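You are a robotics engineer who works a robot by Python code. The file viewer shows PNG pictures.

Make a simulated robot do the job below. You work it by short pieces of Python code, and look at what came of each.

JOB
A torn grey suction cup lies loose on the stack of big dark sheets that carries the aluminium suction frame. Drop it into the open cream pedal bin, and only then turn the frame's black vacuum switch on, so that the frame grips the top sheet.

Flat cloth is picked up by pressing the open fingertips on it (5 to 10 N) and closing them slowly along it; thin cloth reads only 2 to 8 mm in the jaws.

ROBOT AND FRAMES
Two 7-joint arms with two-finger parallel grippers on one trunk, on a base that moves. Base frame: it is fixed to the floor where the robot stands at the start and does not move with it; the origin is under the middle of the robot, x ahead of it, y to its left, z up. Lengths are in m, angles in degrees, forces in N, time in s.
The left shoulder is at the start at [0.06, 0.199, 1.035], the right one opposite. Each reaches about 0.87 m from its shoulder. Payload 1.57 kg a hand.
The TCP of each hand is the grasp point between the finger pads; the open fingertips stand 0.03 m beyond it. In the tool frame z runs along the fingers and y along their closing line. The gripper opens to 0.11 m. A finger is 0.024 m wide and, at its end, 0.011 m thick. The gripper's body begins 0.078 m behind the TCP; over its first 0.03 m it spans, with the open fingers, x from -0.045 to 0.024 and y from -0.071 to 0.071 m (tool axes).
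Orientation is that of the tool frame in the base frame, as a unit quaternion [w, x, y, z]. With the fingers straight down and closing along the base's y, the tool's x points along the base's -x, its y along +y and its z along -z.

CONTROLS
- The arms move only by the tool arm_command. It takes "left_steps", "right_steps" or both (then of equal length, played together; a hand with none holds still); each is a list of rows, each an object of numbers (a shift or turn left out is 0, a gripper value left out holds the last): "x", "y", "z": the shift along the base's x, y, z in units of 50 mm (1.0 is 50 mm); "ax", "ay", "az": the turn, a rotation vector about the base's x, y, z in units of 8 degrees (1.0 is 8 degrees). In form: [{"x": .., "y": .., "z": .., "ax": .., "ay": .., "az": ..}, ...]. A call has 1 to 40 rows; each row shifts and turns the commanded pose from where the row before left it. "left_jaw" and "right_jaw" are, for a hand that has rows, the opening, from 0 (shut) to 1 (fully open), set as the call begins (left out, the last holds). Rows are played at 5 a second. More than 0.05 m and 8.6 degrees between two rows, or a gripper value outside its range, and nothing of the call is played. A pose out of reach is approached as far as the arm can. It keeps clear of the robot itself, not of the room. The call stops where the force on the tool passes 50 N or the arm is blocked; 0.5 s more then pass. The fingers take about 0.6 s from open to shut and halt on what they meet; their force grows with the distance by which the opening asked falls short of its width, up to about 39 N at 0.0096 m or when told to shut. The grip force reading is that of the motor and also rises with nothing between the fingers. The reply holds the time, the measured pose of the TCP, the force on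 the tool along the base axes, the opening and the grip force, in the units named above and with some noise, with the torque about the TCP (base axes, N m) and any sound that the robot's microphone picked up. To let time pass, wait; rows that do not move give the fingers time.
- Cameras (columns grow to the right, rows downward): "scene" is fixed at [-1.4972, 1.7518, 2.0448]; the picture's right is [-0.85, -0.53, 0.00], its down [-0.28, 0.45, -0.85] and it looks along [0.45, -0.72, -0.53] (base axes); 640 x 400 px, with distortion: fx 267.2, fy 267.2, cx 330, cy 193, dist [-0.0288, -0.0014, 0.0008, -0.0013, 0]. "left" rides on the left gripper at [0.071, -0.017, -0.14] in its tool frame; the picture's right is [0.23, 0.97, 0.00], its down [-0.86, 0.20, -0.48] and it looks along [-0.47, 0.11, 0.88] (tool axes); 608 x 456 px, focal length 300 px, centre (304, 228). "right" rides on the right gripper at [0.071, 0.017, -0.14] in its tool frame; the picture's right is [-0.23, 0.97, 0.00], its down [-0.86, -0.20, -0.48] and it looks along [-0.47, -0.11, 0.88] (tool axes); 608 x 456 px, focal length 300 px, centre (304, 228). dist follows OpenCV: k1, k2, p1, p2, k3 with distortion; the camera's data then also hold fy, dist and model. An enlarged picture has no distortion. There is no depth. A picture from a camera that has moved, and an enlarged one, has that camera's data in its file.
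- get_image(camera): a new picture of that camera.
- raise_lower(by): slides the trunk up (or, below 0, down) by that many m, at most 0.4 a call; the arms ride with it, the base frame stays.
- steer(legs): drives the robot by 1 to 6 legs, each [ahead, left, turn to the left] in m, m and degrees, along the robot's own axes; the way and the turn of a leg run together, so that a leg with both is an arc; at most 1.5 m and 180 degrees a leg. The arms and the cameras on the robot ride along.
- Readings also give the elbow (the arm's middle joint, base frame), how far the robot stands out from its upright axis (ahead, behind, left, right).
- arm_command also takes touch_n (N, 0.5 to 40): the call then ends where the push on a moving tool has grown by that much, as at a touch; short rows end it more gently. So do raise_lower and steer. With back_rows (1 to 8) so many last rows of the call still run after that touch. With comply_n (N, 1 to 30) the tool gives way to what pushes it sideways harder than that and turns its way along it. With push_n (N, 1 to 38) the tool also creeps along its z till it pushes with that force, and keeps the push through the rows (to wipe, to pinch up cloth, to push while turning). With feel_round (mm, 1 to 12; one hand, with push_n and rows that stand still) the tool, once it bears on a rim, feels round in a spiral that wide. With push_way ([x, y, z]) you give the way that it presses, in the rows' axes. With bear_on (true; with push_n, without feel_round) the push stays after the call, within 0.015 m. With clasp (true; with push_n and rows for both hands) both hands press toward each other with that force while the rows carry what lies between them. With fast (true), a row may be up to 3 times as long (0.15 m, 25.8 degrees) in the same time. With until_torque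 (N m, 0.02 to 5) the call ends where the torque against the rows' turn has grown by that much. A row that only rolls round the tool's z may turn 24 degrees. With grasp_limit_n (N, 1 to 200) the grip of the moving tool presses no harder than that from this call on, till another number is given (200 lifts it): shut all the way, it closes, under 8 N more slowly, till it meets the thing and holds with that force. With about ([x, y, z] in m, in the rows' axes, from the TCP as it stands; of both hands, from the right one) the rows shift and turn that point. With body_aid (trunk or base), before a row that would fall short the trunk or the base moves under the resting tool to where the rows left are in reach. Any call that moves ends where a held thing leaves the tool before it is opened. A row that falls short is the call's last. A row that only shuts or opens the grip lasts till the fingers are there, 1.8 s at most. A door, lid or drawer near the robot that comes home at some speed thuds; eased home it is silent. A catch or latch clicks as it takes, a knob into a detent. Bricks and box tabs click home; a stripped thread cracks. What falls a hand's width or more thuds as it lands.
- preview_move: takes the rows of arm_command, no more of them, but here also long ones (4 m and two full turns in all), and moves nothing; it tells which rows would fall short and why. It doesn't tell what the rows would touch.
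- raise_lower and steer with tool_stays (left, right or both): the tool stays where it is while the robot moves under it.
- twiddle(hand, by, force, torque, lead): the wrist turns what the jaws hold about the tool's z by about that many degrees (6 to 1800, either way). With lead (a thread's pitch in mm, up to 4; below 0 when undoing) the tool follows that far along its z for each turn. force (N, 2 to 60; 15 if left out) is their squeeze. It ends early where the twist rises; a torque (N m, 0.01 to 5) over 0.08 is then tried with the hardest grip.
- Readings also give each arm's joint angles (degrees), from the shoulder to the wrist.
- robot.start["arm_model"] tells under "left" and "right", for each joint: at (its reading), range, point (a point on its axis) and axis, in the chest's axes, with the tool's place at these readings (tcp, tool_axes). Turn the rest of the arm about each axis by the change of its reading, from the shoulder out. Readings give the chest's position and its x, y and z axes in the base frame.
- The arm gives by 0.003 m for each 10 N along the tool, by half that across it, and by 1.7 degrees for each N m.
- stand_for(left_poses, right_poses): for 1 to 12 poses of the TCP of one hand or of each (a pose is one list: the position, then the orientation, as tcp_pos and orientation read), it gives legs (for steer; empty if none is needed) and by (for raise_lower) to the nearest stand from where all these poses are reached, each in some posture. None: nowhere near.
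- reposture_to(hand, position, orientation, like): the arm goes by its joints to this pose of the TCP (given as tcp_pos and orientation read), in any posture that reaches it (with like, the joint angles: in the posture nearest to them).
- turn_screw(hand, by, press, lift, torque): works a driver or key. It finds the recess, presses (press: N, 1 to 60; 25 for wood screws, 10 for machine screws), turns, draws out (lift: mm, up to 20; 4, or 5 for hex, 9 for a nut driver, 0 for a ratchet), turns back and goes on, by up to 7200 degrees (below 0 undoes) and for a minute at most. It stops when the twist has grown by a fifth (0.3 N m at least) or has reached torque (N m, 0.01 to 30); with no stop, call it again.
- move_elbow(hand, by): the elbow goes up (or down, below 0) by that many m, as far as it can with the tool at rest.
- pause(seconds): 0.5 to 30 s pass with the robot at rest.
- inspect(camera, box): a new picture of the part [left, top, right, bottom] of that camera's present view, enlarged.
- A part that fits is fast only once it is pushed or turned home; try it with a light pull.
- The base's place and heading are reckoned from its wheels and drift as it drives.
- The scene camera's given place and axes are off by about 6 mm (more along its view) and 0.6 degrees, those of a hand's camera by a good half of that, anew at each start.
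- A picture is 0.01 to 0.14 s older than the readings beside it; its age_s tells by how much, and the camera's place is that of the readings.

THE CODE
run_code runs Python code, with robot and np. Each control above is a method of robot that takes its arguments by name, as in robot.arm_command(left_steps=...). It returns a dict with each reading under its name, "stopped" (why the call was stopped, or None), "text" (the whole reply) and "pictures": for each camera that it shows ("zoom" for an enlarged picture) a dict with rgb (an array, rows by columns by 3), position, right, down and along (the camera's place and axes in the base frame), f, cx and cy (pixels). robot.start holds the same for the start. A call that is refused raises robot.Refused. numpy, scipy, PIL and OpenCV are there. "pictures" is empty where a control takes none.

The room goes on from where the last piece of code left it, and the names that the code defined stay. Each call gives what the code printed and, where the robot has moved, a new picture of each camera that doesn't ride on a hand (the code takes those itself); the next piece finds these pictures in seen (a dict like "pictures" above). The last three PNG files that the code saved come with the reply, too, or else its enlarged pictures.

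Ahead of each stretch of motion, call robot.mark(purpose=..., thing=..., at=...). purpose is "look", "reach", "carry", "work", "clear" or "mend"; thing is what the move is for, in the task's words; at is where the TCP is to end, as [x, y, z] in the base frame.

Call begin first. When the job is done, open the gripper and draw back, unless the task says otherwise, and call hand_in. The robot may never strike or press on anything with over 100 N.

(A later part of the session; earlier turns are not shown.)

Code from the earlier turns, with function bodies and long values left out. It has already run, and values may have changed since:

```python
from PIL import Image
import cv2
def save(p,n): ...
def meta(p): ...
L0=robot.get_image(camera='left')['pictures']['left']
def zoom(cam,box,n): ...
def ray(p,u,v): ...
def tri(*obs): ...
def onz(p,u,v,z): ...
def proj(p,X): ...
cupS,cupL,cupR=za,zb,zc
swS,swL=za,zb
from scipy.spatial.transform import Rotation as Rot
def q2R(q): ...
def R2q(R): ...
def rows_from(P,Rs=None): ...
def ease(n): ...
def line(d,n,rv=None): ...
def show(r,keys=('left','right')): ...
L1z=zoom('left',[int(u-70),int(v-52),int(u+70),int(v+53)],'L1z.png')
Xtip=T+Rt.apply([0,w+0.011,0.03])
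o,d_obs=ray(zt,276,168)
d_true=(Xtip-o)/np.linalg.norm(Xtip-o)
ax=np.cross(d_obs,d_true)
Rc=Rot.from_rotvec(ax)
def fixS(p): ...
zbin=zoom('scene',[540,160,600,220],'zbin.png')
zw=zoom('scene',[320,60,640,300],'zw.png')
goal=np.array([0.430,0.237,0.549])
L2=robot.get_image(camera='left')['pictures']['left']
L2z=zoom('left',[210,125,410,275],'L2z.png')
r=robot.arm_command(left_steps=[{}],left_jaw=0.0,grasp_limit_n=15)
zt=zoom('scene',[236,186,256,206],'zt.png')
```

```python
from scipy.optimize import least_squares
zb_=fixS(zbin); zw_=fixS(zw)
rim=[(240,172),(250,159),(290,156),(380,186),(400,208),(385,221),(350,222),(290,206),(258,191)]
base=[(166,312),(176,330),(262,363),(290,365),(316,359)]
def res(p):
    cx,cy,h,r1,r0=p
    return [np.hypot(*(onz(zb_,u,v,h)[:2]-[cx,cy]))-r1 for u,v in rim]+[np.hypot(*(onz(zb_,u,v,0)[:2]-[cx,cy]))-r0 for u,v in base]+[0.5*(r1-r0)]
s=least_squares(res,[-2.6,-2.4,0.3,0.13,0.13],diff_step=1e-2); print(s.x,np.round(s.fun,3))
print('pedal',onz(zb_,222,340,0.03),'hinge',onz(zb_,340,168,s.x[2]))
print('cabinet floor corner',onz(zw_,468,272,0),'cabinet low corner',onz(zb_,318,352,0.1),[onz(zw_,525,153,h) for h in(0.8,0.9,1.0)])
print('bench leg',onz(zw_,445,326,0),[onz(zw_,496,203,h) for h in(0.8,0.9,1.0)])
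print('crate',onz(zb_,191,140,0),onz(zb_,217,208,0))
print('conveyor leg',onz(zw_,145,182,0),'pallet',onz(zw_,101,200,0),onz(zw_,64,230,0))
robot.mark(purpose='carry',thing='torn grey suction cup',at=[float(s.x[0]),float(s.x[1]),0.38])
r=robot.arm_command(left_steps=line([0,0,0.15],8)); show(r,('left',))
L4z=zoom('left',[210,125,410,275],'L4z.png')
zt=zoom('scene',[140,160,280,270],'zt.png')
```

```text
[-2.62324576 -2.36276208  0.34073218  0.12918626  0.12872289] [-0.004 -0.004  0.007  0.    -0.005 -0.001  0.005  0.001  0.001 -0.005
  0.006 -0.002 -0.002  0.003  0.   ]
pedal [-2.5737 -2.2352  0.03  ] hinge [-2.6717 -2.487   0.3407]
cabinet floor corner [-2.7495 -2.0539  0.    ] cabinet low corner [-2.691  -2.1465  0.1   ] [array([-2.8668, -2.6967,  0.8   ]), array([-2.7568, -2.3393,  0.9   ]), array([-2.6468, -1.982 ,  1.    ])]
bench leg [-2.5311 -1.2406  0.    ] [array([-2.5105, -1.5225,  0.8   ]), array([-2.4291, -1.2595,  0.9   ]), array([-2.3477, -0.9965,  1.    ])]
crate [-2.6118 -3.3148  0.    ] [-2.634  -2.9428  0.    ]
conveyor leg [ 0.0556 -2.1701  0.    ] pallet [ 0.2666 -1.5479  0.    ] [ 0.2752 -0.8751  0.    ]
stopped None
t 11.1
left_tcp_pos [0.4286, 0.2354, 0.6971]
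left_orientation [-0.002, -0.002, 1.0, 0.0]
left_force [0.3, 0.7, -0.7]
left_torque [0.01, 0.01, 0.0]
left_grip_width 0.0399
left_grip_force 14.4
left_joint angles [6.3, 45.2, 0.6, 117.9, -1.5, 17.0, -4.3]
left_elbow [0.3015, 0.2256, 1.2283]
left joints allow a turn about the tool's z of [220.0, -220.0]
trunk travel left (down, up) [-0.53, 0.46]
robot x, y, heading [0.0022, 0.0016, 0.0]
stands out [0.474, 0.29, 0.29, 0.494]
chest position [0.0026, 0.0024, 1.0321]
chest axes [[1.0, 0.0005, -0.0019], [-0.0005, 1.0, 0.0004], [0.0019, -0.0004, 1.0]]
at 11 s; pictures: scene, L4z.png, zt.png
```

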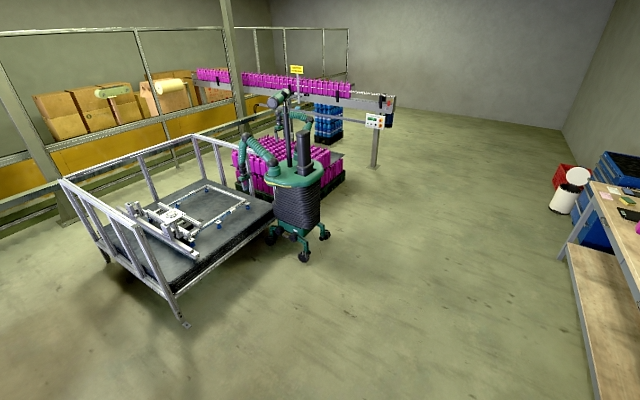

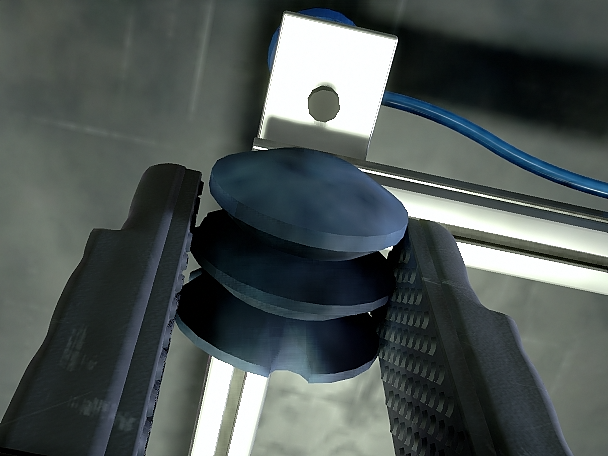

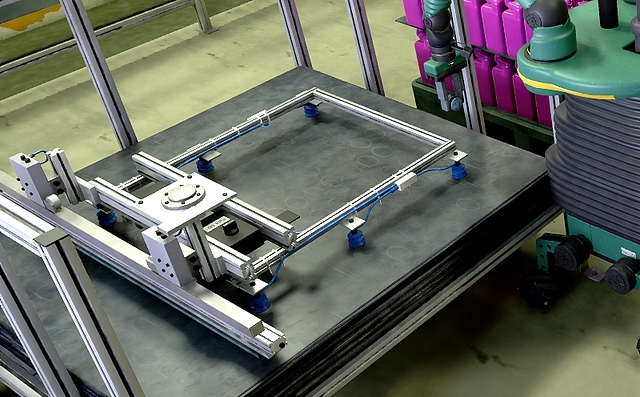

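```python
def leg(p0,p1):
    th=np.radians(p1[2]-p0[2]); h=np.radians(p0[2])+th/2
    d=np.array(p1[:2])-np.array(p0[:2]); k=np.sinc(th/2/np.pi)
    return [float((np.cos(h)*d[0]+np.sin(h)*d[1])/k),float((-np.sin(h)*d[0]+np.cos(h)*d[1])/k),float(p1[2]-p0[2])]
BIN=np.array([-2.623,-2.363])
robot.mark(purpose='carry',thing='torn grey suction cup',at=[-2.623,-2.363,0.35])
l2=leg([-0.40,0,0],[-1.0,-0.68,-60]); print(l2)
r=robot.steer(legs=[[-0.40,0,0],l2]); show(r)
L5=robot.get_image(camera='left')['pictures']['left']; save(L5,'L5.png')
```

```text
[-0.18809264186342223, -0.9308510491986134, -60.0]
stopped None
t 18.5
left_tcp_pos [-0.5831, -0.9376, 0.6989]
left_orientation [-0.001, 0.509, 0.861, 0.001]
left_force [-0.2, -0.3, -0.9]
left_torque [-0.03, 0.01, 0.01]
left_grip_width 0.0399
left_grip_force 14.1
left_joint angles [6.3, 45.3, 0.6, 117.9, -1.5, 16.9, -4.3]
left_elbow [-0.6509, -0.8321, 1.2274]
right_tcp_pos [-1.0274, -1.0352, 1.1031]
right_orientation [0.0, 0.509, 0.861, 0.001]
right_force [-0.2, 0.6, 0.6]
right_torque [-0.02, -0.01, 0.04]
right_grip_width 0.1101
right_grip_force 0.1
right_joint angles [89.2, 49.0, 134.0, 115.1, -33.7, 101.4, 49.0]
right_elbow [-1.313, -0.9477, 1.2593]
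trunk travel left (down, up) [-0.53, 0.46]
robot x, y, heading [-0.9964, -0.6749, -61.3]
stands out [0.474, 0.326, 0.299, 0.495]
chest position [-0.992, -0.6749, 1.0337]
chest axes [[0.4803, -0.8771, -0.0017], [0.8771, 0.4803, 0.0008], [0.0001, -0.0019, 1.0]]
cut short leg 2
at 18 s; pictures: scene, L5.png
```

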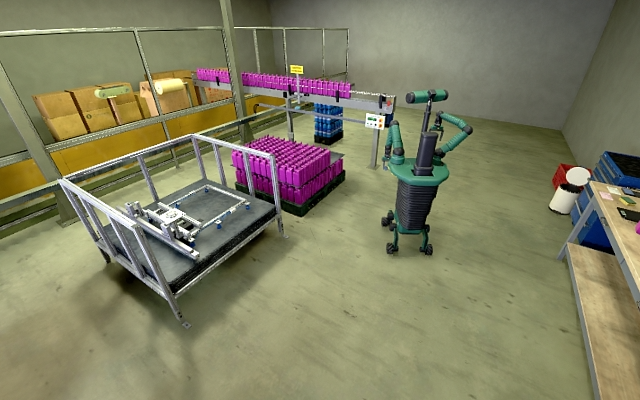

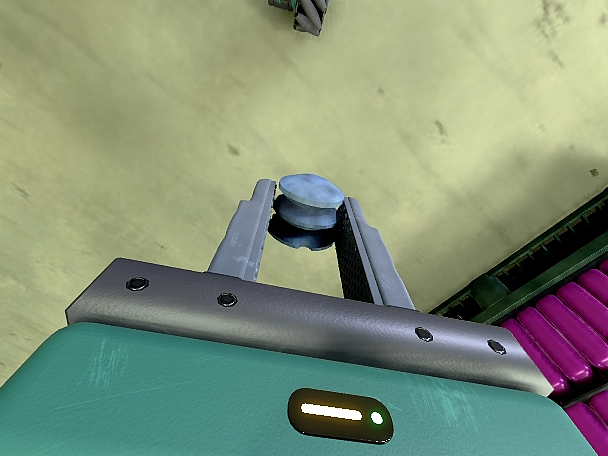

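```python
print(r['text'])
def overlay(p,pts,n):
    im=p['rgb'].copy()
    for X in pts:
        uv=proj(p,X)
        if np.all(np.abs(uv)<5000): cv2.circle(im,tuple(int(round(a)) for a in uv),3,(255,0,0),-1)
    Image.fromarray(im).save(n)
za=fixS(zoom('scene',[350,80,500,270],'za.png'))
overlay(za,[r['left_tcp_pos'],r['right_tcp_pos'],r['left_elbow'],r['right_elbow'],r['robot x, y, heading'][:2]+[0]],'za.png')
```

```text
t: 18.5
left_tcp_pos: [-0.5831, -0.9376, 0.6989]
left_orientation: [-0.001, 0.509, 0.861, 0.001]
left_force: [-0.2, -0.3, -0.9]
left_torque: [-0.03, 0.01, 0.01]
left_grip_width: 0.0399
left_grip_force: 14.1
left_joint angles: [6.3, 45.3, 0.6, 117.9, -1.5, 16.9, -4.3]
left_elbow: [-0.6509, -0.8321, 1.2274]
right_tcp_pos: [-1.0274, -1.0352, 1.1031]
right_orientation: [0.0, 0.509, 0.861, 0.001]
right_force: [-0.2, 0.6, 0.6]
right_torque: [-0.02, -0.01, 0.04]
right_grip_width: 0.1101
right_grip_force: 0.1
right_joint angles: [89.2, 49.0, 134.0, 115.1, -33.7, 101.4, 49.0]
right_elbow: [-1.313, -0.9477, 1.2593]
trunk travel left (down, up): [-0.53, 0.46]
robot x, y, heading: [-0.9964, -0.6749, -61.3]
stands out: [0.474, 0.326, 0.299, 0.495]
chest position: [-0.992, -0.6749, 1.0337]
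chest axes: [[0.4803, -0.8771, -0.0017], [0.8771, 0.4803, 0.0008], [0.0001, -0.0019, 1.0]]
cut short: leg 2
at 18 s; pictures: za.png
```

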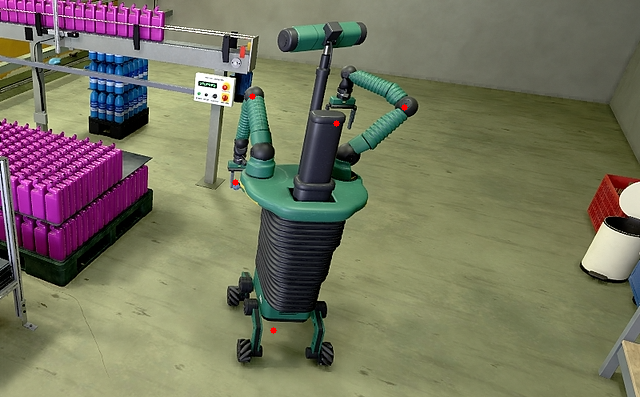

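```python
p0=r['robot x, y, heading']
legs=[leg(p0,[-1.50,-1.45,-120]),leg([-1.50,-1.45,-120],[-2.08,-2.10,-177])]; print(legs)
r=robot.steer(legs=legs); show(r)
L6=robot.get_image(camera='left')['pictures']['left']; save(L6,'L6.png')
za=fixS(zoom('scene',[470,90,630,250],'za.png'))
overlay(za,[r['left_tcp_pos'],r['right_tcp_pos'],r['left_elbow'],r['right_elbow'],r['robot x, y, heading'][:2]+[0]],'za.png')
R6=robot.get_image(camera='right')['pictures']['right']; save(R6,'R6.png')
```

```text
[[0.8159841552962888, -0.517094318456199, -58.7], [0.869573451528944, 0.26183144310990736, -57.0]]
stopped None
t 28.1
left_tcp_pos [-2.5265, -2.3202, 0.6988]
left_orientation [0.0, 1.0, 0.02, 0.0]
left_force [0.5, -0.2, 0.4]
left_torque [-0.02, 0.02, -0.02]
left_grip_width 0.0399
left_grip_force 13.8
left_joint angles [6.3, 45.2, 0.6, 117.9, -1.5, 16.9, -4.3]
left_elbow [-2.4065, -2.3063, 1.2265]
right_tcp_pos [-2.4164, -1.8785, 1.1026]
right_orientation [0.001, 1.0, 0.021, 0.001]
right_force [-0.8, 0.2, 0.1]
right_torque [0.03, 0.01, 0.01]
right_grip_width 0.1101
right_grip_force 0.0
right_joint angles [89.2, 49.0, 134.1, 115.1, -33.6, 101.4, 49.1]
right_elbow [-2.2131, -1.6591, 1.2568]
trunk travel left (down, up) [-0.53, 0.46]
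robot x, y, heading [-2.1101, -2.0699, -177.9]
stands out [0.473, 0.318, 0.296, 0.495]
chest position [-2.1093, -2.069, 1.0334]
chest axes [[-0.9992, -0.0409, -0.0015], [0.0409, -0.9992, 0.0005], [-0.0015, 0.0005, 1.0]]
cut short leg 1, 2
at 28 s; pictures: scene, L6.png, za.png, R6.png
```

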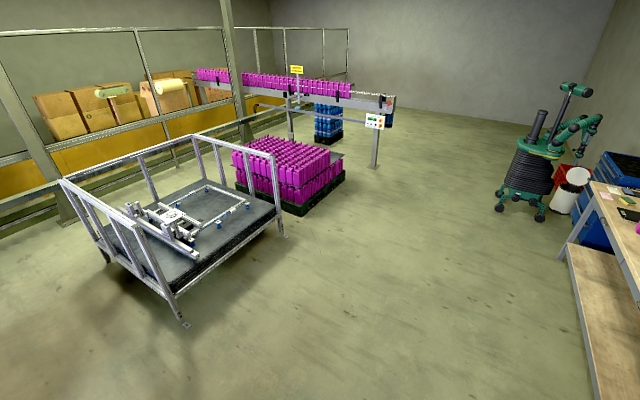

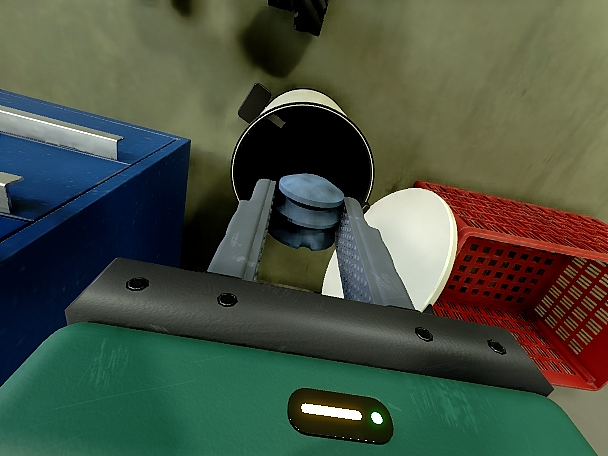

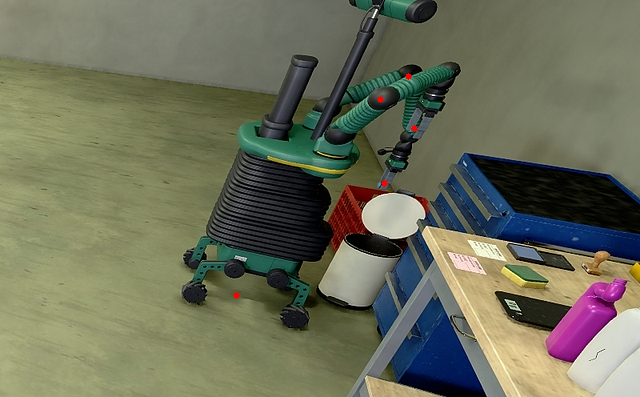

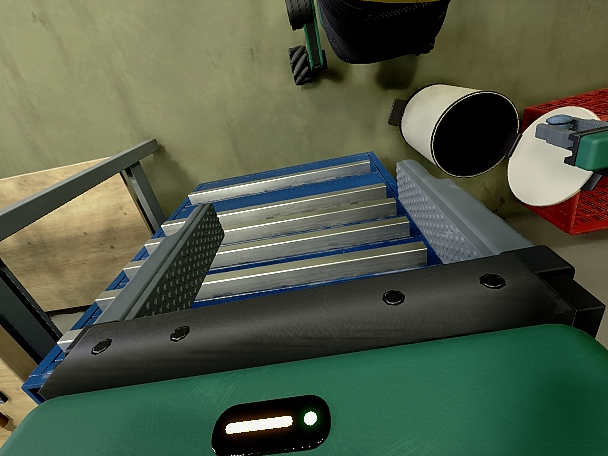

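```python
r6=r
rimL=[(232,168),(240,139),(265,114),(300,103),(335,110),(360,132),(373,165),(368,198),(237,197)]
rimR=[(432,148),(440,119),(462,98),(490,92),(512,102),(520,125),(505,159),(465,177),(442,169)]
def onz_(p,u,v,z):
    o,d=ray(p,u,v); return (o+d*(z-o[2])/d[2])
def res(p):
    cx,cy,h,r1=p
    return [np.hypot(*(onz_(L6,u,v,h)[:2]-[cx,cy]))-r1 for u,v in rimL]+[np.hypot(*(onz_(R6,u,v,h)[:2]-[cx,cy]))-r1 for u,v in rimR]
s=least_squares(res,[-2.6,-2.4,0.3,0.13]); print(s.x,np.round(s.fun,3))
print('hinge',onz(R6,514,146,s.x[2]))
print('cabinet corner',[onz(L6,190,140,h) for h in (0.08,0.12)],tri((L6,190,140),(R6,373,152)))
T=np.array(r['left_tcp_pos'])
goal=np.array([s.x[0]+0.01,s.x[1]+0.012,s.x[2]+0.01]); print(goal,goal-T)
rows=line(goal-T,12)
print(robot.preview_move(left_steps=rows)['text'])
```

```text
[-2.61891058 -2.3467166   0.3499903   0.12128573] [-0.001 -0.    -0.002 -0.001 -0.001 -0.003 -0.003 -0.002 -0.001  0.001
  0.003  0.003  0.001  0.002  0.003  0.004 -0.002 -0.001]
hinge [-2.6651 -2.4621  0.35  ]
cabinet corner [array([-2.6872, -2.0743,  0.08  ]), array([-2.675 , -2.0863,  0.12  ])] (array([-2.6702, -2.0902,  0.133 ]), [0.0008, 0.0008])
[-2.60891058 -2.3347166   0.3599903 ] [-0.08241058 -0.0145166  -0.3388097 ]
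left hand would fall short: row 11, 12 (row 11: the arm would meet the robot's body; short by 0.013 m and 0.0 degrees; the last pose is in reach with the trunk moved by -0.1 m; with body_aid the robot looks for a place from which the rows are in reach)
at 28 s; pictures: scene
```

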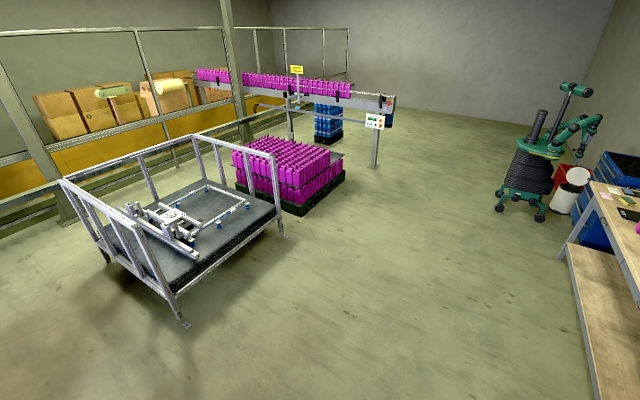

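```python
goal=np.array([-2.609,-2.336,0.385])
rows=line(goal-T,12)
pv=robot.preview_move(left_steps=rows)['text']; print(pv)
if 'every row' in pv:
    robot.mark(purpose='carry',thing='torn grey suction cup',at=goal.tolist())
    r=robot.arm_command(left_steps=rows); show(r,('left',))
    L7=robot.get_image(camera='left')['pictures']['left']; save(L7,'L7.png')
    R7=zoom('right',[380,40,608,211],'R7.png')
```

```text
every row is in reach
stopped None
t 30.8
left_tcp_pos [-2.6097, -2.3364, 0.3836]
left_orientation [0.0, 1.0, 0.02, 0.001]
left_force [-0.2, 0.2, 0.2]
left_torque [0.03, -0.01, 0.01]
left_grip_width 0.0399
left_grip_force 14.2
left_joint angles [6.7, 112.7, 1.0, 38.2, -1.8, 29.1, -5.4]
left_elbow [-2.4282, -2.3094, 0.8818]
left joints allow a turn about the tool's z of [90.0, -140.0]
trunk travel left (down, up) [-0.53, 0.46]
robot x, y, heading [-2.1099, -2.0699, -177.8]
stands out [0.559, 0.318, 0.302, 0.494]
chest position [-2.1097, -2.0692, 1.0334]
chest axes [[-0.9992, -0.041, -0.002], [0.041, -0.9992, 0.0004], [-0.002, 0.0003, 1.0]]
at 31 s; pictures: scene, L7.png, R7.png
```

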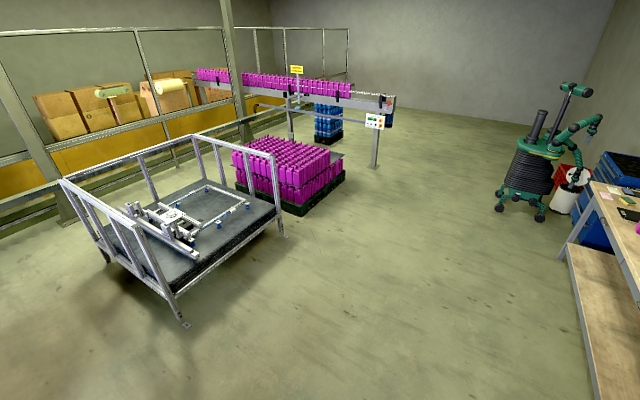

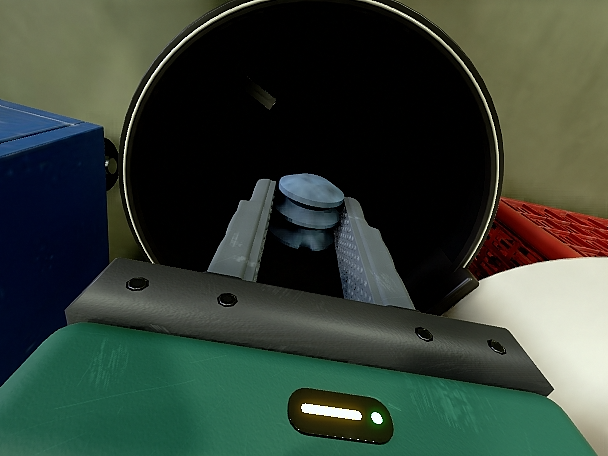

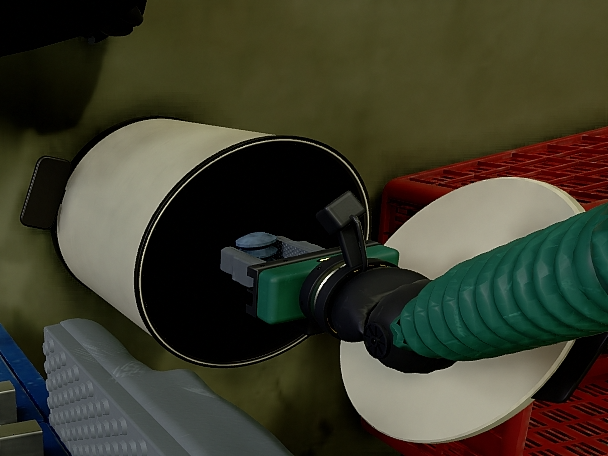

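```python
robot.mark(purpose='clear',thing='torn grey suction cup',at=goal.tolist())
r=robot.arm_command(left_steps=[{}],left_jaw=0.62); show(r,('left',))
L8=robot.get_image(camera='left')['pictures']['left']; save(L8,'L8.png')
z=robot.inspect(camera='left',box=[200,10,420,175])['pictures']['zoom']
Image.fromarray((255*(z['rgb']/255.)**0.5).astype(np.uint8)).save('L8z.png')
```

```text
stopped None
t 31.5
left_tcp_pos [-2.6104, -2.3355, 0.3836]
left_orientation [0.0, 1.0, 0.02, 0.001]
left_force [-0.2, 0.4, -0.2]
left_mean force [0.06, -0.22, -0.2]
left_torque [0.0, -0.01, 0.02]
left_grip_width 0.068
left_grip_force 0.1
left_joint angles [6.6, 113.2, 1.0, 37.4, -1.8, 29.5, -5.3]
left_elbow [-2.4285, -2.3094, 0.8768]
left joints allow a turn about the tool's z of [90.0, -140.0]
trunk travel left (down, up) [-0.53, 0.46]
robot x, y, heading [-2.1098, -2.0699, -177.8]
stands out [0.56, 0.318, 0.302, 0.494]
chest position [-2.1096, -2.0691, 1.0334]
chest axes [[-0.9992, -0.041, -0.002], [0.041, -0.9992, 0.0004], [-0.002, 0.0003, 1.0]]
heard thud
at 31 s; pictures: scene, L8.png, L8z.png
```

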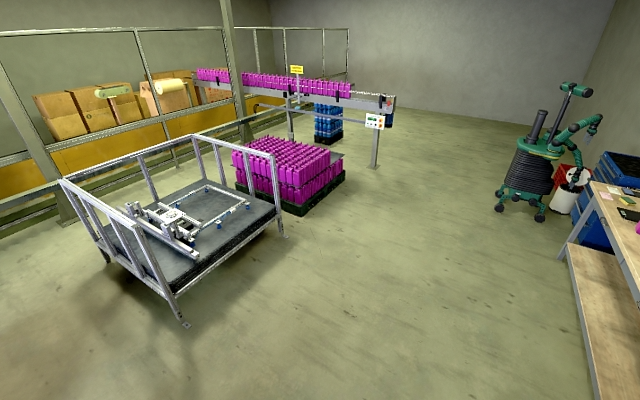

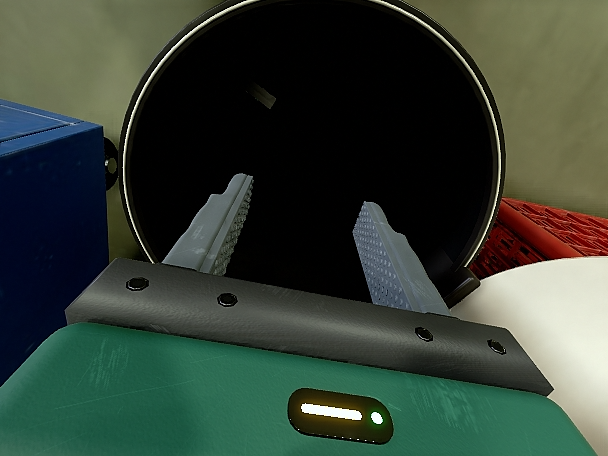

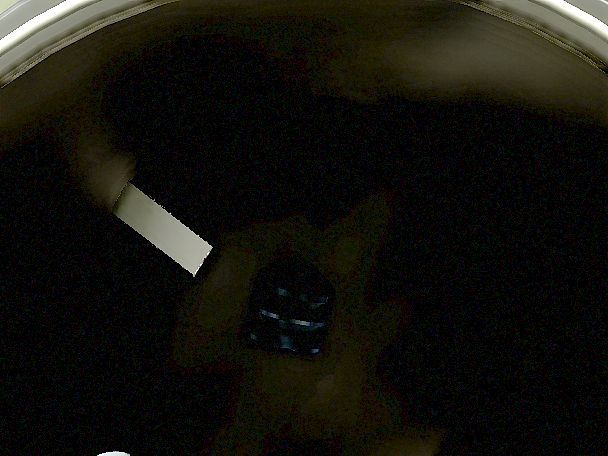

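```python
def torobot(X,p):
    h=np.radians(p[2]); d=np.array(X[:2])-p[:2]; return np.round([np.cos(h)*d[0]+np.sin(h)*d[1],-np.sin(h)*d[0]+np.cos(h)*d[1]],3)
for h in (0.3,0.35,0.4,0.45): print(h,'trunk front',torobot(onz(R6,385,62,h),r6['robot x, y, heading']),'rack edge',onz(L0,400,80,h),onz(L0,590,129,h),'sheet edge',onz(L0,400,89,h))
print('wheel',torobot(onz(R6,300,84,0.05),r6['robot x, y, heading']))
sw=fixS(zoom('scene',[140,195,220,262],'sw.png'))
rk=fixS(zoom('scene',[150,190,300,340],'rk.png'))
swS_=fixS(swS)
for h in (0.6,0.62,0.64,0.66,0.68,0.7):
    print(h,'flange c',onz(swS_,133,80,h),'plate corner',onz(swS_,306,82,h),'post top',onz(swS_,206,141,h),onz(swS_,172,120,h))
print('beam end',tri((swS_,352,289),(swL,450,136)))
```

```text
0.3 trunk front [0.269 0.032] rack edge [0.2083 0.589  0.3   ] [0.2024 1.094  0.3   ] sheet edge [0.2262 0.5962 0.3   ]
0.35 trunk front [0.267 0.021] rack edge [0.2097 0.5747 0.35  ] [0.2041 1.0472 0.35  ] sheet edge [0.2264 0.5814 0.35  ]
0.4 trunk front [0.265 0.009] rack edge [0.211  0.5603 0.4   ] [0.2058 1.0005 0.4   ] sheet edge [0.2266 0.5666 0.4   ]
0.45 trunk front [ 0.262 -0.003] rack edge [0.2124 0.5459 0.45  ] [0.2075 0.9537 0.45  ] sheet edge [0.2268 0.5518 0.45  ]
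wheel [ 0.282 -0.214]
0.6 flange c [0.7837 0.8407 0.6   ] plate corner [0.6637 0.7687 0.6   ] post top [0.6582 0.8573 0.6   ] [0.7065 0.8554 0.6   ]
0.62 flange c [0.7521 0.8533 0.62  ] plate corner [0.6338 0.7824 0.62  ] post top [0.6284 0.8696 0.62  ] [0.676  0.8678 0.62  ]
0.64 flange c [0.7205 0.8659 0.64  ] plate corner [0.6039 0.796  0.64  ] post top [0.5985 0.882  0.64  ] [0.6455 0.8802 0.64  ]
0.66 flange c [0.689  0.8785 0.66  ] plate corner [0.574  0.8096 0.66  ] post top [0.5687 0.8944 0.66  ] [0.615  0.8926 0.66  ]
0.68 flange c [0.6574 0.8911 0.68  ] plate corner [0.5441 0.8232 0.68  ] post top [0.5389 0.9068 0.68  ] [0.5845 0.905  0.68  ]
0.7 flange c [0.6258 0.9038 0.7   ] plate corner [0.5141 0.8368 0.7   ] post top [0.509  0.9192 0.7   ] [0.554  0.9174 0.7   ]
beam end (array([0.4099, 0.8988, 0.5879]), [0.0041, 0.0041])
at 31 s; pictures: sw.png, rk.png
```

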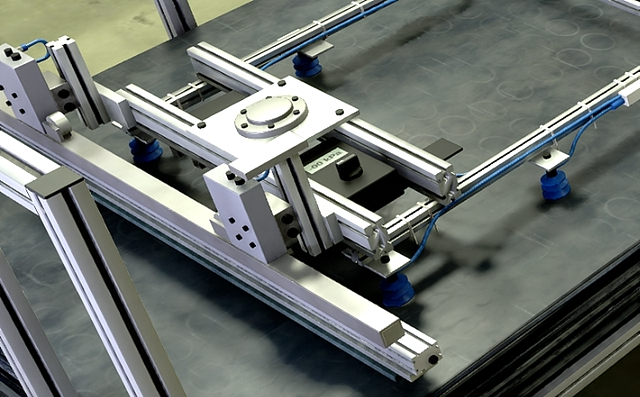

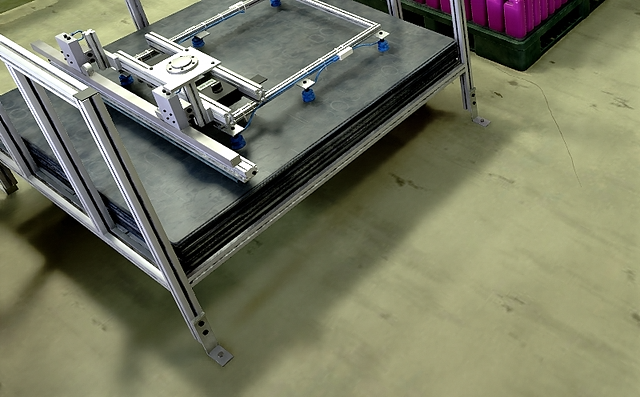

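```python
def toworld(a,l,p):
    h=np.radians(p[2]); return np.array([p[0]+np.cos(h)*a-np.sin(h)*l,p[1]+np.sin(h)*a+np.cos(h)*l])
p0=r['robot x, y, heading']; T=np.array(r['left_tcp_pos'])
goal=np.r_[toworld(0.47,0.21,p0),0.82]
rows=line(goal-T,14)
pv=robot.preview_move(left_steps=rows)['text']; print(pv); assert 'every row' in pv
robot.mark(purpose='clear',thing='cream pedal bin',at=goal.tolist())
r=robot.arm_command(left_steps=rows); print(r['stopped'],r['left_tcp_pos'],r.get('heard'))
z=robot.inspect(camera='left',box=[200,50,420,215])['pictures']['zoom']
Image.fromarray((255*(z['rgb']/255.)**0.5).astype(np.uint8)).save('L9z.png')
assert r['stopped'] is None
robot.mark(purpose='reach',thing='black vacuum switch',at=[0.567,0.855,0.595])
legs=[leg(p0,[-1.38,-1.08,-89]),leg([-1.38,-1.08,-89],[-0.68,0.02,0])]; print(legs)
r=robot.steer(legs=legs); show(r)
za=fixS(zoom('scene',[250,80,470,330],'za.png'))
overlay(za,[r['left_tcp_pos'],r['right_tcp_pos'],r['left_elbow'],r['right_elbow'],r['robot x, y, heading'][:2]+[0]],'za.png')
```

```text
every row is in reach
None [-2.5688, -2.2988, 0.8194] None
[[-1.3519806058573145, -0.16601781407645588, 88.80000000000001], [-0.30109599442624346, 1.4130514075212037, 89.0]]
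stopped None
t 48.0
left_tcp_pos [-0.1262, 0.1094, 0.8183]
left_orientation [-0.002, 0.028, 1.0, -0.001]
left_force [0.1, -0.2, -0.8]
left_torque [-0.01, -0.03, 0.01]
left_grip_width 0.068
left_grip_force 0.1
left_joint angles [2.4, 30.7, 0.7, 110.8, -0.5, 38.6, -1.3]
left_elbow [-0.3484, 0.1164, 1.2828]
right_tcp_pos [-0.3196, -0.293, 1.1038]
right_orientation [-0.001, 0.027, 1.0, -0.001]
right_force [-0.2, 0.1, 0.4]
right_torque [-0.01, -0.01, -0.03]
right_grip_width 0.1101
right_grip_force 0.0
right_joint angles [89.2, 49.0, 134.0, 115.1, -33.7, 101.4, 49.0]
right_elbow [-0.5454, -0.4934, 1.255]
trunk travel left (down, up) [-0.53, 0.46]
robot x, y, heading [-0.6091, -0.0711, -3.3]
stands out [0.516, 0.317, 0.306, 0.492]
chest position [-0.6061, -0.0727, 1.0347]
chest axes [[0.9984, -0.0567, -0.0015], [0.0567, 0.9984, -0.0013], [0.0016, 0.0012, 1.0]]
cut short leg 1, 2
at 48 s; pictures: scene, L9z.png, za.png
```

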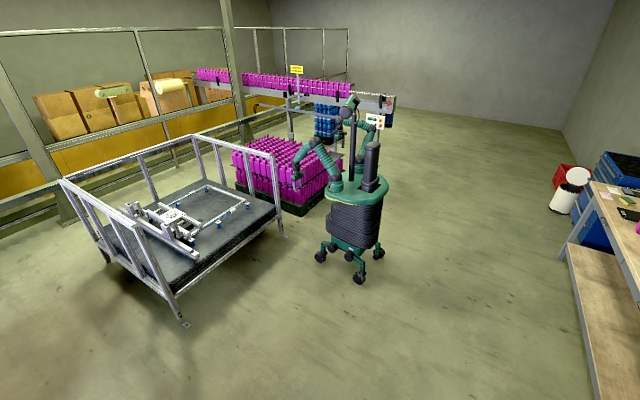

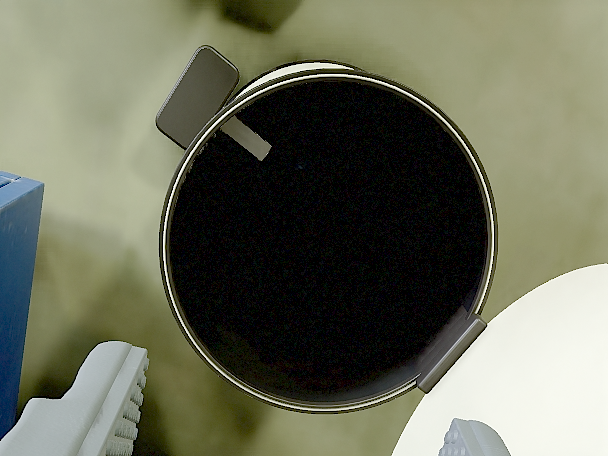

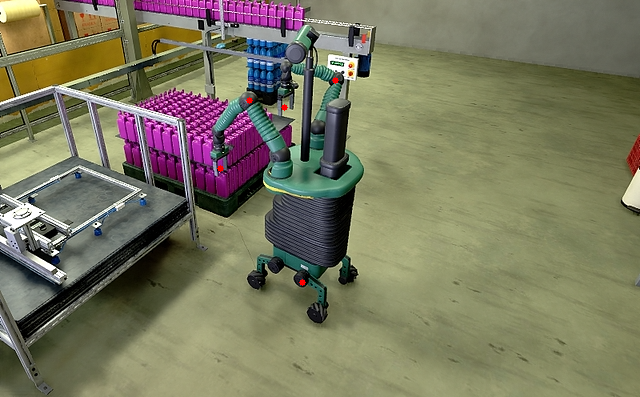

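```python
def tips(r,h):
    T=np.array(r[h+'_tcp_pos']);Rt=q2R(r[h+'_orientation']);w=r[h+'_grip_width']/2
    return [T+Rt.apply([0,s*(w+0.0055),0.03]) for s in(1,-1)]
za=fixS(zoom('scene',[280,160,320,192],'za.png')); overlay(za,tips(r,'left'),'za.png'); print([proj(za,X) for X in tips(r,'left')],tips(r,'left'))
L10=robot.get_image(camera='left')['pictures']['left']
overlay(L10,[[0.415,0.274,0.503],[0.21,0.56,0.35],[0.21,0.04,0.35],[0.21,0.04,0.0]],'L10.png')
```

```text
[array([250.62298391, 376.00658042]), array([320.64278308, 331.65013957])] [array([-0.12411149,  0.14878144,  0.78821694]), array([-0.12853168,  0.06990537,  0.78838366])]
at 48 s; pictures: za.png, L10.png
```

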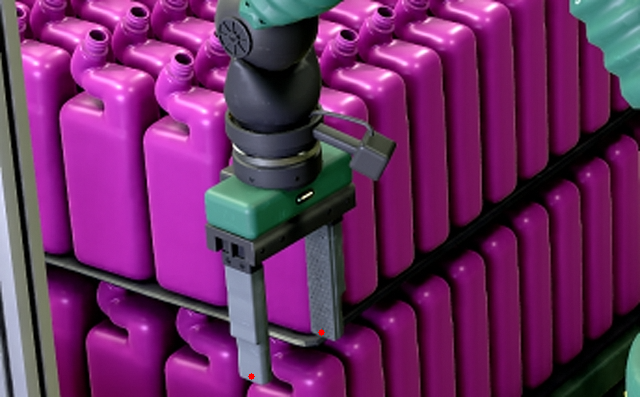

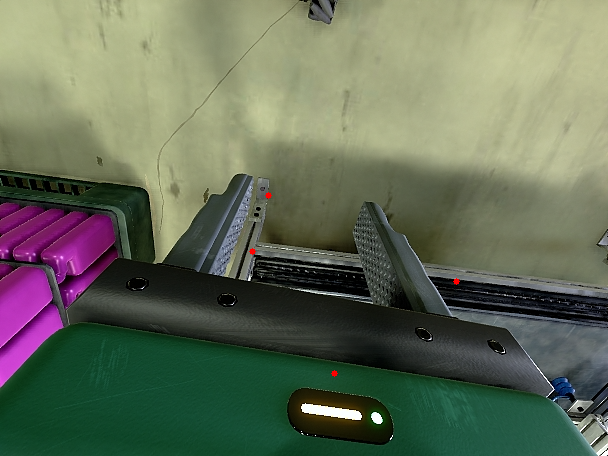

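```python
l=leg(r['robot x, y, heading'],[-0.08,0.655,0]); print(l)
r=robot.steer(legs=[l]); show(r)
L11=robot.get_image(camera='left')['pictures']['left']; save(L11,'L11.png')
u,v=proj(L11,[0.567,0.855,0.576]); print(u,v)
L11z=zoom('left',[int(u-80),int(v-70),int(u+80),int(v+50)],'L11z.png')
R11=robot.get_image(camera='right')['pictures']['right']; save(R11,'R11.png'); print(proj(R11,[0.567,0.855,0.576]))
```

```text
[0.5080435484425667, 0.7411362517628488, 3.3]
stopped None
t 52.9
left_tcp_pos [0.4058, 0.8415, 0.8188]
left_orientation [-0.002, 0.001, 1.0, 0.0]
left_force [-0.1, -0.2, -0.2]
left_torque [-0.04, -0.02, -0.02]
left_grip_width 0.068
left_grip_force 0.1
left_joint angles [2.4, 30.7, 0.7, 110.8, -0.6, 38.6, -1.3]
left_elbow [0.185, 0.8368, 1.2835]
right_tcp_pos [0.2343, 0.4276, 1.1017]
right_orientation [0.0, 0.001, 1.0, 0.001]
right_force [-0.3, -0.1, -0.4]
right_torque [0.0, 0.04, 0.0]
right_grip_width 0.1101
right_grip_force 0.1
right_joint angles [89.2, 49.0, 134.0, 115.1, -33.7, 101.4, 49.1]
right_elbow [0.0214, 0.217, 1.2576]
trunk travel left (down, up) [-0.53, 0.46]
robot x, y, heading [-0.0632, 0.63, -0.3]
stands out [0.515, 0.324, 0.3, 0.495]
chest position [-0.0616, 0.6322, 1.0345]
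chest axes [[1.0, -0.0039, -0.0016], [0.0039, 1.0, 0.001], [0.0016, -0.001, 1.0]]
289.38823015654077 242.22924064788398
[506.87520229 204.86821245]
at 53 s; pictures: scene, L11.png, L11z.png, R11.png
```

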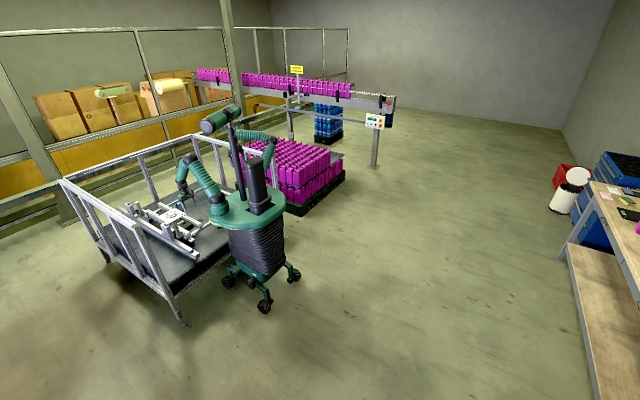

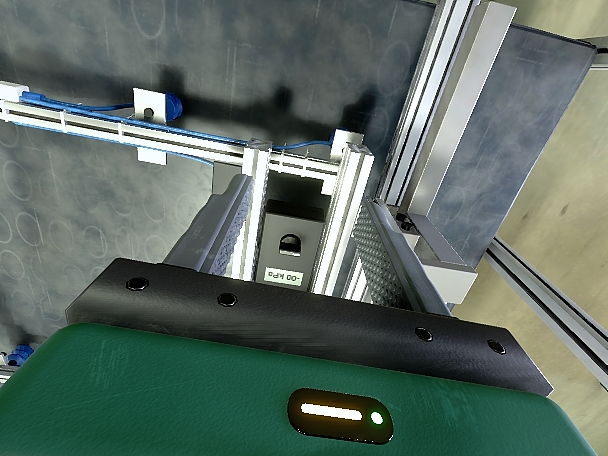

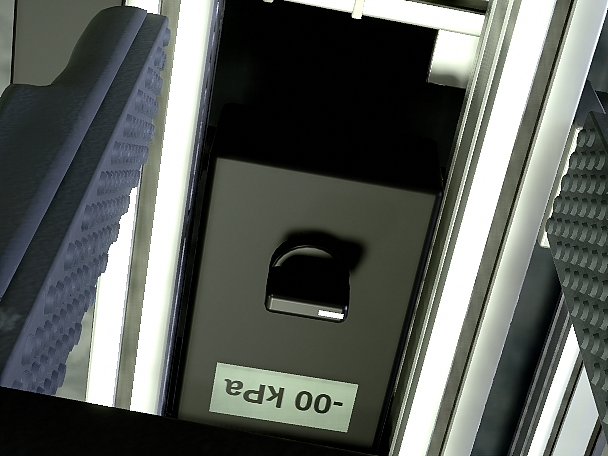

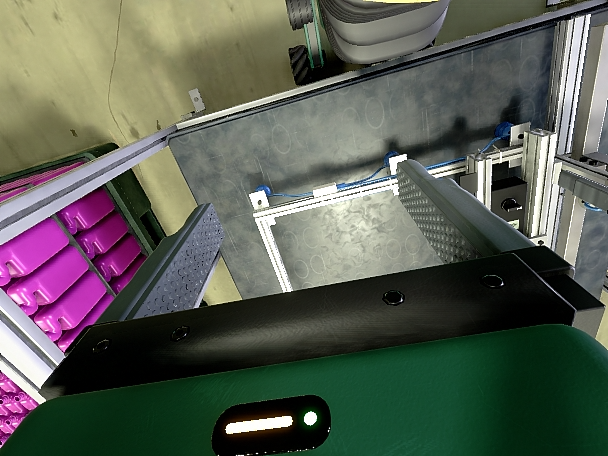

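```python
r11=r
def gz(cam,box,n,g=0.6):
    z=robot.inspect(camera=cam,box=box)['pictures']['zoom']
    Image.fromarray((255*(z['rgb']/255.)**g).astype(np.uint8)).save(n); return z
kL=gz('left',[250,212,330,272],'kL.png')
kR=gz('right',[465,168,565,243],'kR.png')
kS=fixS(gz('scene',[160,185,215,241],'kS.png',0.8))
```

```text
at 53 s; pictures: kL.png, kR.png, kS.png
```

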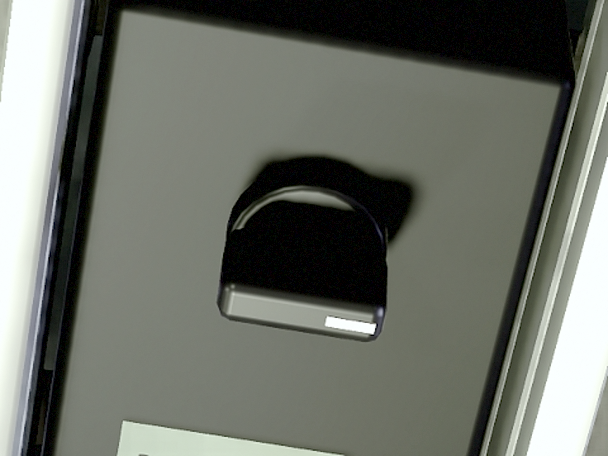

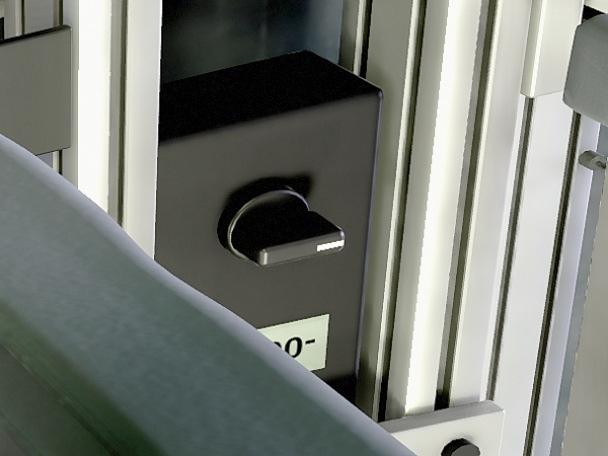

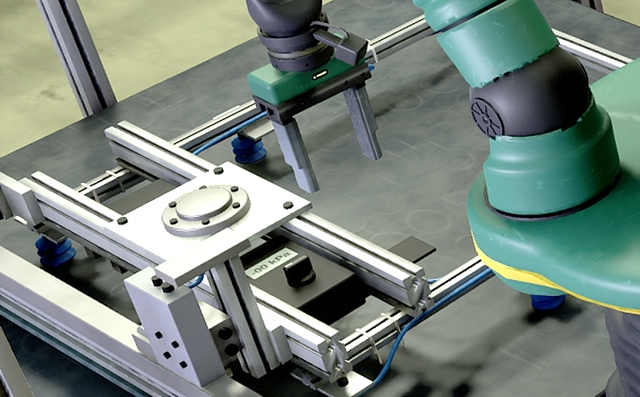

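```python
print('pointer',tri((kL,350,325),(kR,330,245)))
print('top centre',tri((kL,301,314),(kR,302,250)))
print('box corner',tri((kL,571,82),(kR,381,93)))
print('disp corner',tri((L11z,358,385),(kR,329,314)))
print([proj(kS,X) for X in tips(r,'left')])
print('scene+L top centre',tri((kL,301,314),(kS,295,262)),'box',tri((kL,571,82),(kS,297,308)))
print('flange plate corner',tri((kR,503,407),(kS,186,272)),tri((kR,503,407),(kS,248,238)))
print('flange bolt',tri((kR,459,449),(swS_,268,82)))
for z in (0.57,0.58,0.59,0.6): print(z,'bar ends',onz(kL,219,301,z),onz(kL,385,324,z),'bar width',onz(kL,303,297,z),onz(kL,299,333,z))
for z in (0.55,0.56,0.57): print(z,'box',onz(kL,114,8,z),onz(kL,571,82,z),onz(kL,478,450,z),'collar',onz(kL,312,186,z))
fL=gz('left',[340,170,520,330],'fL.png',1.3)
fR=gz('right',[488,120,608,270],'fR.png',1.3)
```

```text
pointer (array([0.5658, 0.8657, 0.6061]), [0.001, 0.001])
top centre (array([0.5666, 0.8565, 0.6044]), [0.001, 0.001])
box corner (array([0.5227, 0.899 , 0.5745]), [0.0013, 0.0013])
disp corner (array([0.6162, 0.8875, 0.5776]), [0.0009, 0.0009])
[array([311.41764021, 190.78192458]), array([373.32335585, 157.51668905])]
scene+L top centre (array([0.5672, 0.8556, 0.6029]), [0.0017, 0.0017]) box (array([0.5189, 0.895 , 0.5783]), [0.0042, 0.0042])
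flange plate corner (array([0.6556, 0.9403, 0.6064]), [0.0001, 0.0001]) (array([0.6011, 0.8891, 0.6576]), [0.0129, 0.0129])
flange bolt (array([0.5806, 0.8439, 0.6932]), [0.0188, 0.0188])
0.57 bar ends [0.5908 0.8429 0.57  ] [0.5887 0.8771 0.57  ] bar width [0.5861 0.8594 0.57  ] [0.5948 0.8604 0.57  ]
0.58 bar ends [0.5843 0.8424 0.58  ] [0.5823 0.8757 0.58  ] bar width [0.5796 0.8585 0.58  ] [0.5882 0.8594 0.58  ]
0.59 bar ends [0.5777 0.8419 0.59  ] [0.5758 0.8743 0.59  ] bar width [0.5732 0.8575 0.59  ] [0.5815 0.8585 0.59  ]
0.6 bar ends [0.5712 0.8414 0.6   ] [0.5693 0.8729 0.6   ] bar width [0.5668 0.8566 0.6   ] [0.5749 0.8575 0.6   ]
0.55 box [0.5403 0.8107 0.55  ] [0.5361 0.9038 0.55  ] [0.6297 0.9073 0.55  ] collar [0.5716 0.8575 0.55  ]
0.56 box [0.5353 0.811  0.56  ] [0.5312 0.9018 0.56  ] [0.6226 0.9052 0.56  ] collar [0.5659 0.8567 0.56  ]
0.57 box [0.5304 0.8113 0.57  ] [0.5263 0.8998 0.57  ] [0.6154 0.9032 0.57  ] collar [0.5602 0.8559 0.57  ]
at 53 s; pictures: fL.png, fR.png
```

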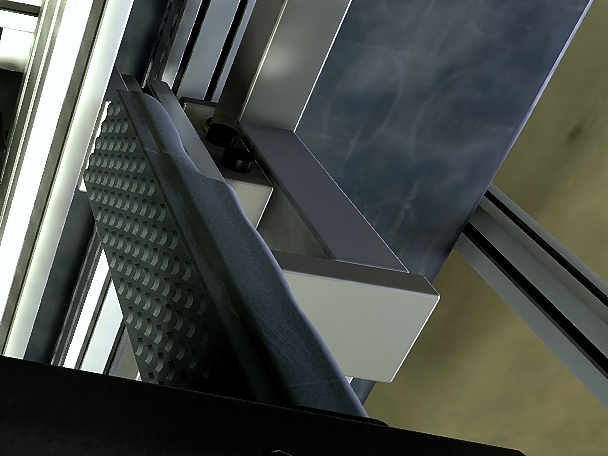

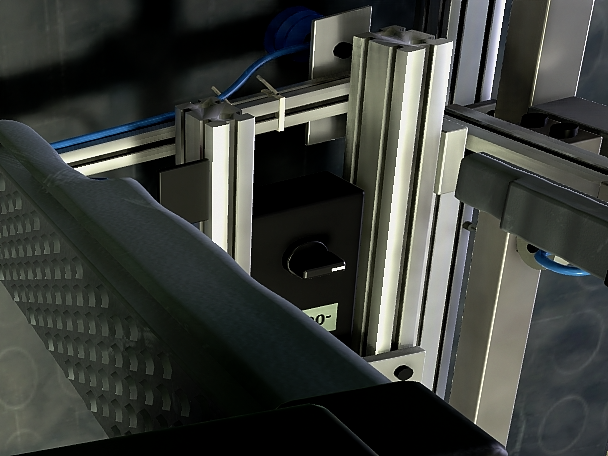

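```python
cS=fixS(gz('scene',[160,212,196,236],'cS.png',1.0)); print(meta(cS))
print('cap +y-x',tri((fL,439,295),(swS_,88,205)))
print('cap +y+x',tri((fL,389,381),(swS_,52,186)))
for h in (0.68,0.70,0.72,0.74): print(h,onz(fL,439,295,h),onz(fL,389,381,h),onz(fL,282,270,h))
gS=fixS(gz('scene',[172,178,204,212],'gS.png',0.8))
gL=gz('left',[280,200,480,350],'gL.png',1.6)
```

```text
{'position': array([-1.4972,  1.7518,  2.0448]), 'right': array([-0.84955397, -0.52748546,  0.00288269]), 'down': array([-0.27857014,  0.44403578, -0.85152777]), 'along': array([ 0.4478874 , -0.72422423, -0.52428451]), 'f': 3788.2, 'cx': 2492.7, 'cy': -244.6, 'age_s': 0.118}
cap +y-x (array([0.4679, 1.0233, 0.7292]), [0.0012, 0.0012])
cap +y+x (array([0.5068, 1.0249, 0.73  ]), [0.0003, 0.0003])
0.68 [0.4974 1.0674 0.68  ] [0.5443 1.069  0.68  ] [0.5001 1.     0.68  ]
0.7 [0.4859 1.05   0.7   ] [0.5295 1.0515 0.7   ] [0.4884 0.9874 0.7   ]
0.72 [0.4744 1.0326 0.72  ] [0.5146 1.0339 0.72  ] [0.4767 0.9748 0.72  ]
0.74 [0.4629 1.0152 0.74  ] [0.4997 1.0164 0.74  ] [0.465  0.9622 0.74  ]
at 53 s; pictures: cS.png, gS.png, gL.png
```

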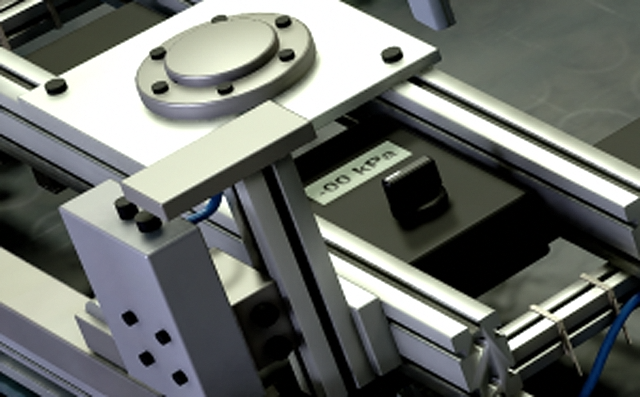

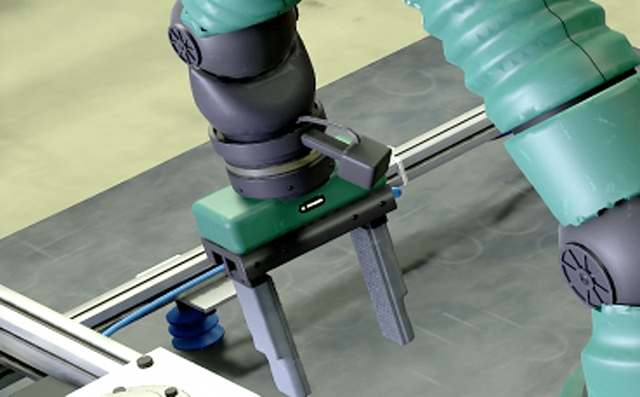

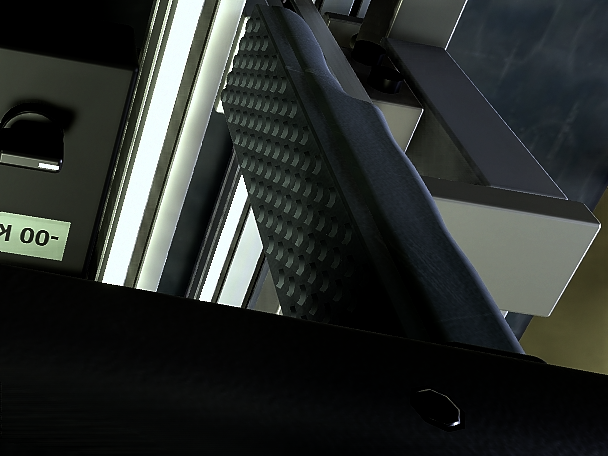

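```python
T=np.array(r['left_tcp_pos']); hov=np.array([0.567,0.8565,0.68])
rows=line(hov-T,17,[0,0,92.3]); print(max(abs(a['az']) for a in rows)*8)
pv=robot.preview_move(left_steps=rows+line([0,0,-0.066],5)+line([0,0,0],17,[0,0,-92]))['text']; print(pv); assert 'every row' in pv
robot.mark(purpose='reach',thing='black vacuum switch',at=[0.567,0.8565,0.616])
r=robot.arm_command(left_steps=rows,left_jaw=0.33); show(r,('left',))
L12=robot.get_image(camera='left')['pictures']['left']; save(L12,'L12.png')
u,v=proj(L12,[0.567,0.8565,0.595]); print(u,v)
k2=gz('left',[int(u-60),int(v-45),int(u+60),int(v+45)],'k2.png')
k2R=gz('right',[465,140,608,247],'k2R.png',0.8)
```

```text
8.13472420109912
every row is in reach
stopped None
t 56.7
left_tcp_pos [0.5676, 0.8569, 0.6789]
left_orientation [0.001, 0.719, -0.695, -0.002]
left_force [0.6, 0.3, 0.3]
left_torque [0.0, 0.01, -0.05]
left_grip_width 0.0365
left_grip_force 0.1
left_joint angles [-6.1, 74.6, -19.1, 55.7, 23.3, 53.0, 78.4]
left_elbow [0.3044, 0.8072, 1.0841]
left joints allow a turn about the tool's z of [280.0, -100.0]
trunk travel left (down, up) [-0.53, 0.46]
robot x, y, heading [-0.0633, 0.6301, -0.3]
stands out [0.688, 0.324, 0.3, 0.495]
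chest position [-0.0622, 0.6318, 1.033]
chest axes [[1.0, -0.004, -0.0023], [0.004, 1.0, 0.0006], [0.0023, -0.0006, 1.0]]
304.24675210119534 173.12022942872017
at 57 s; pictures: scene, L12.png, k2.png, k2R.png
```

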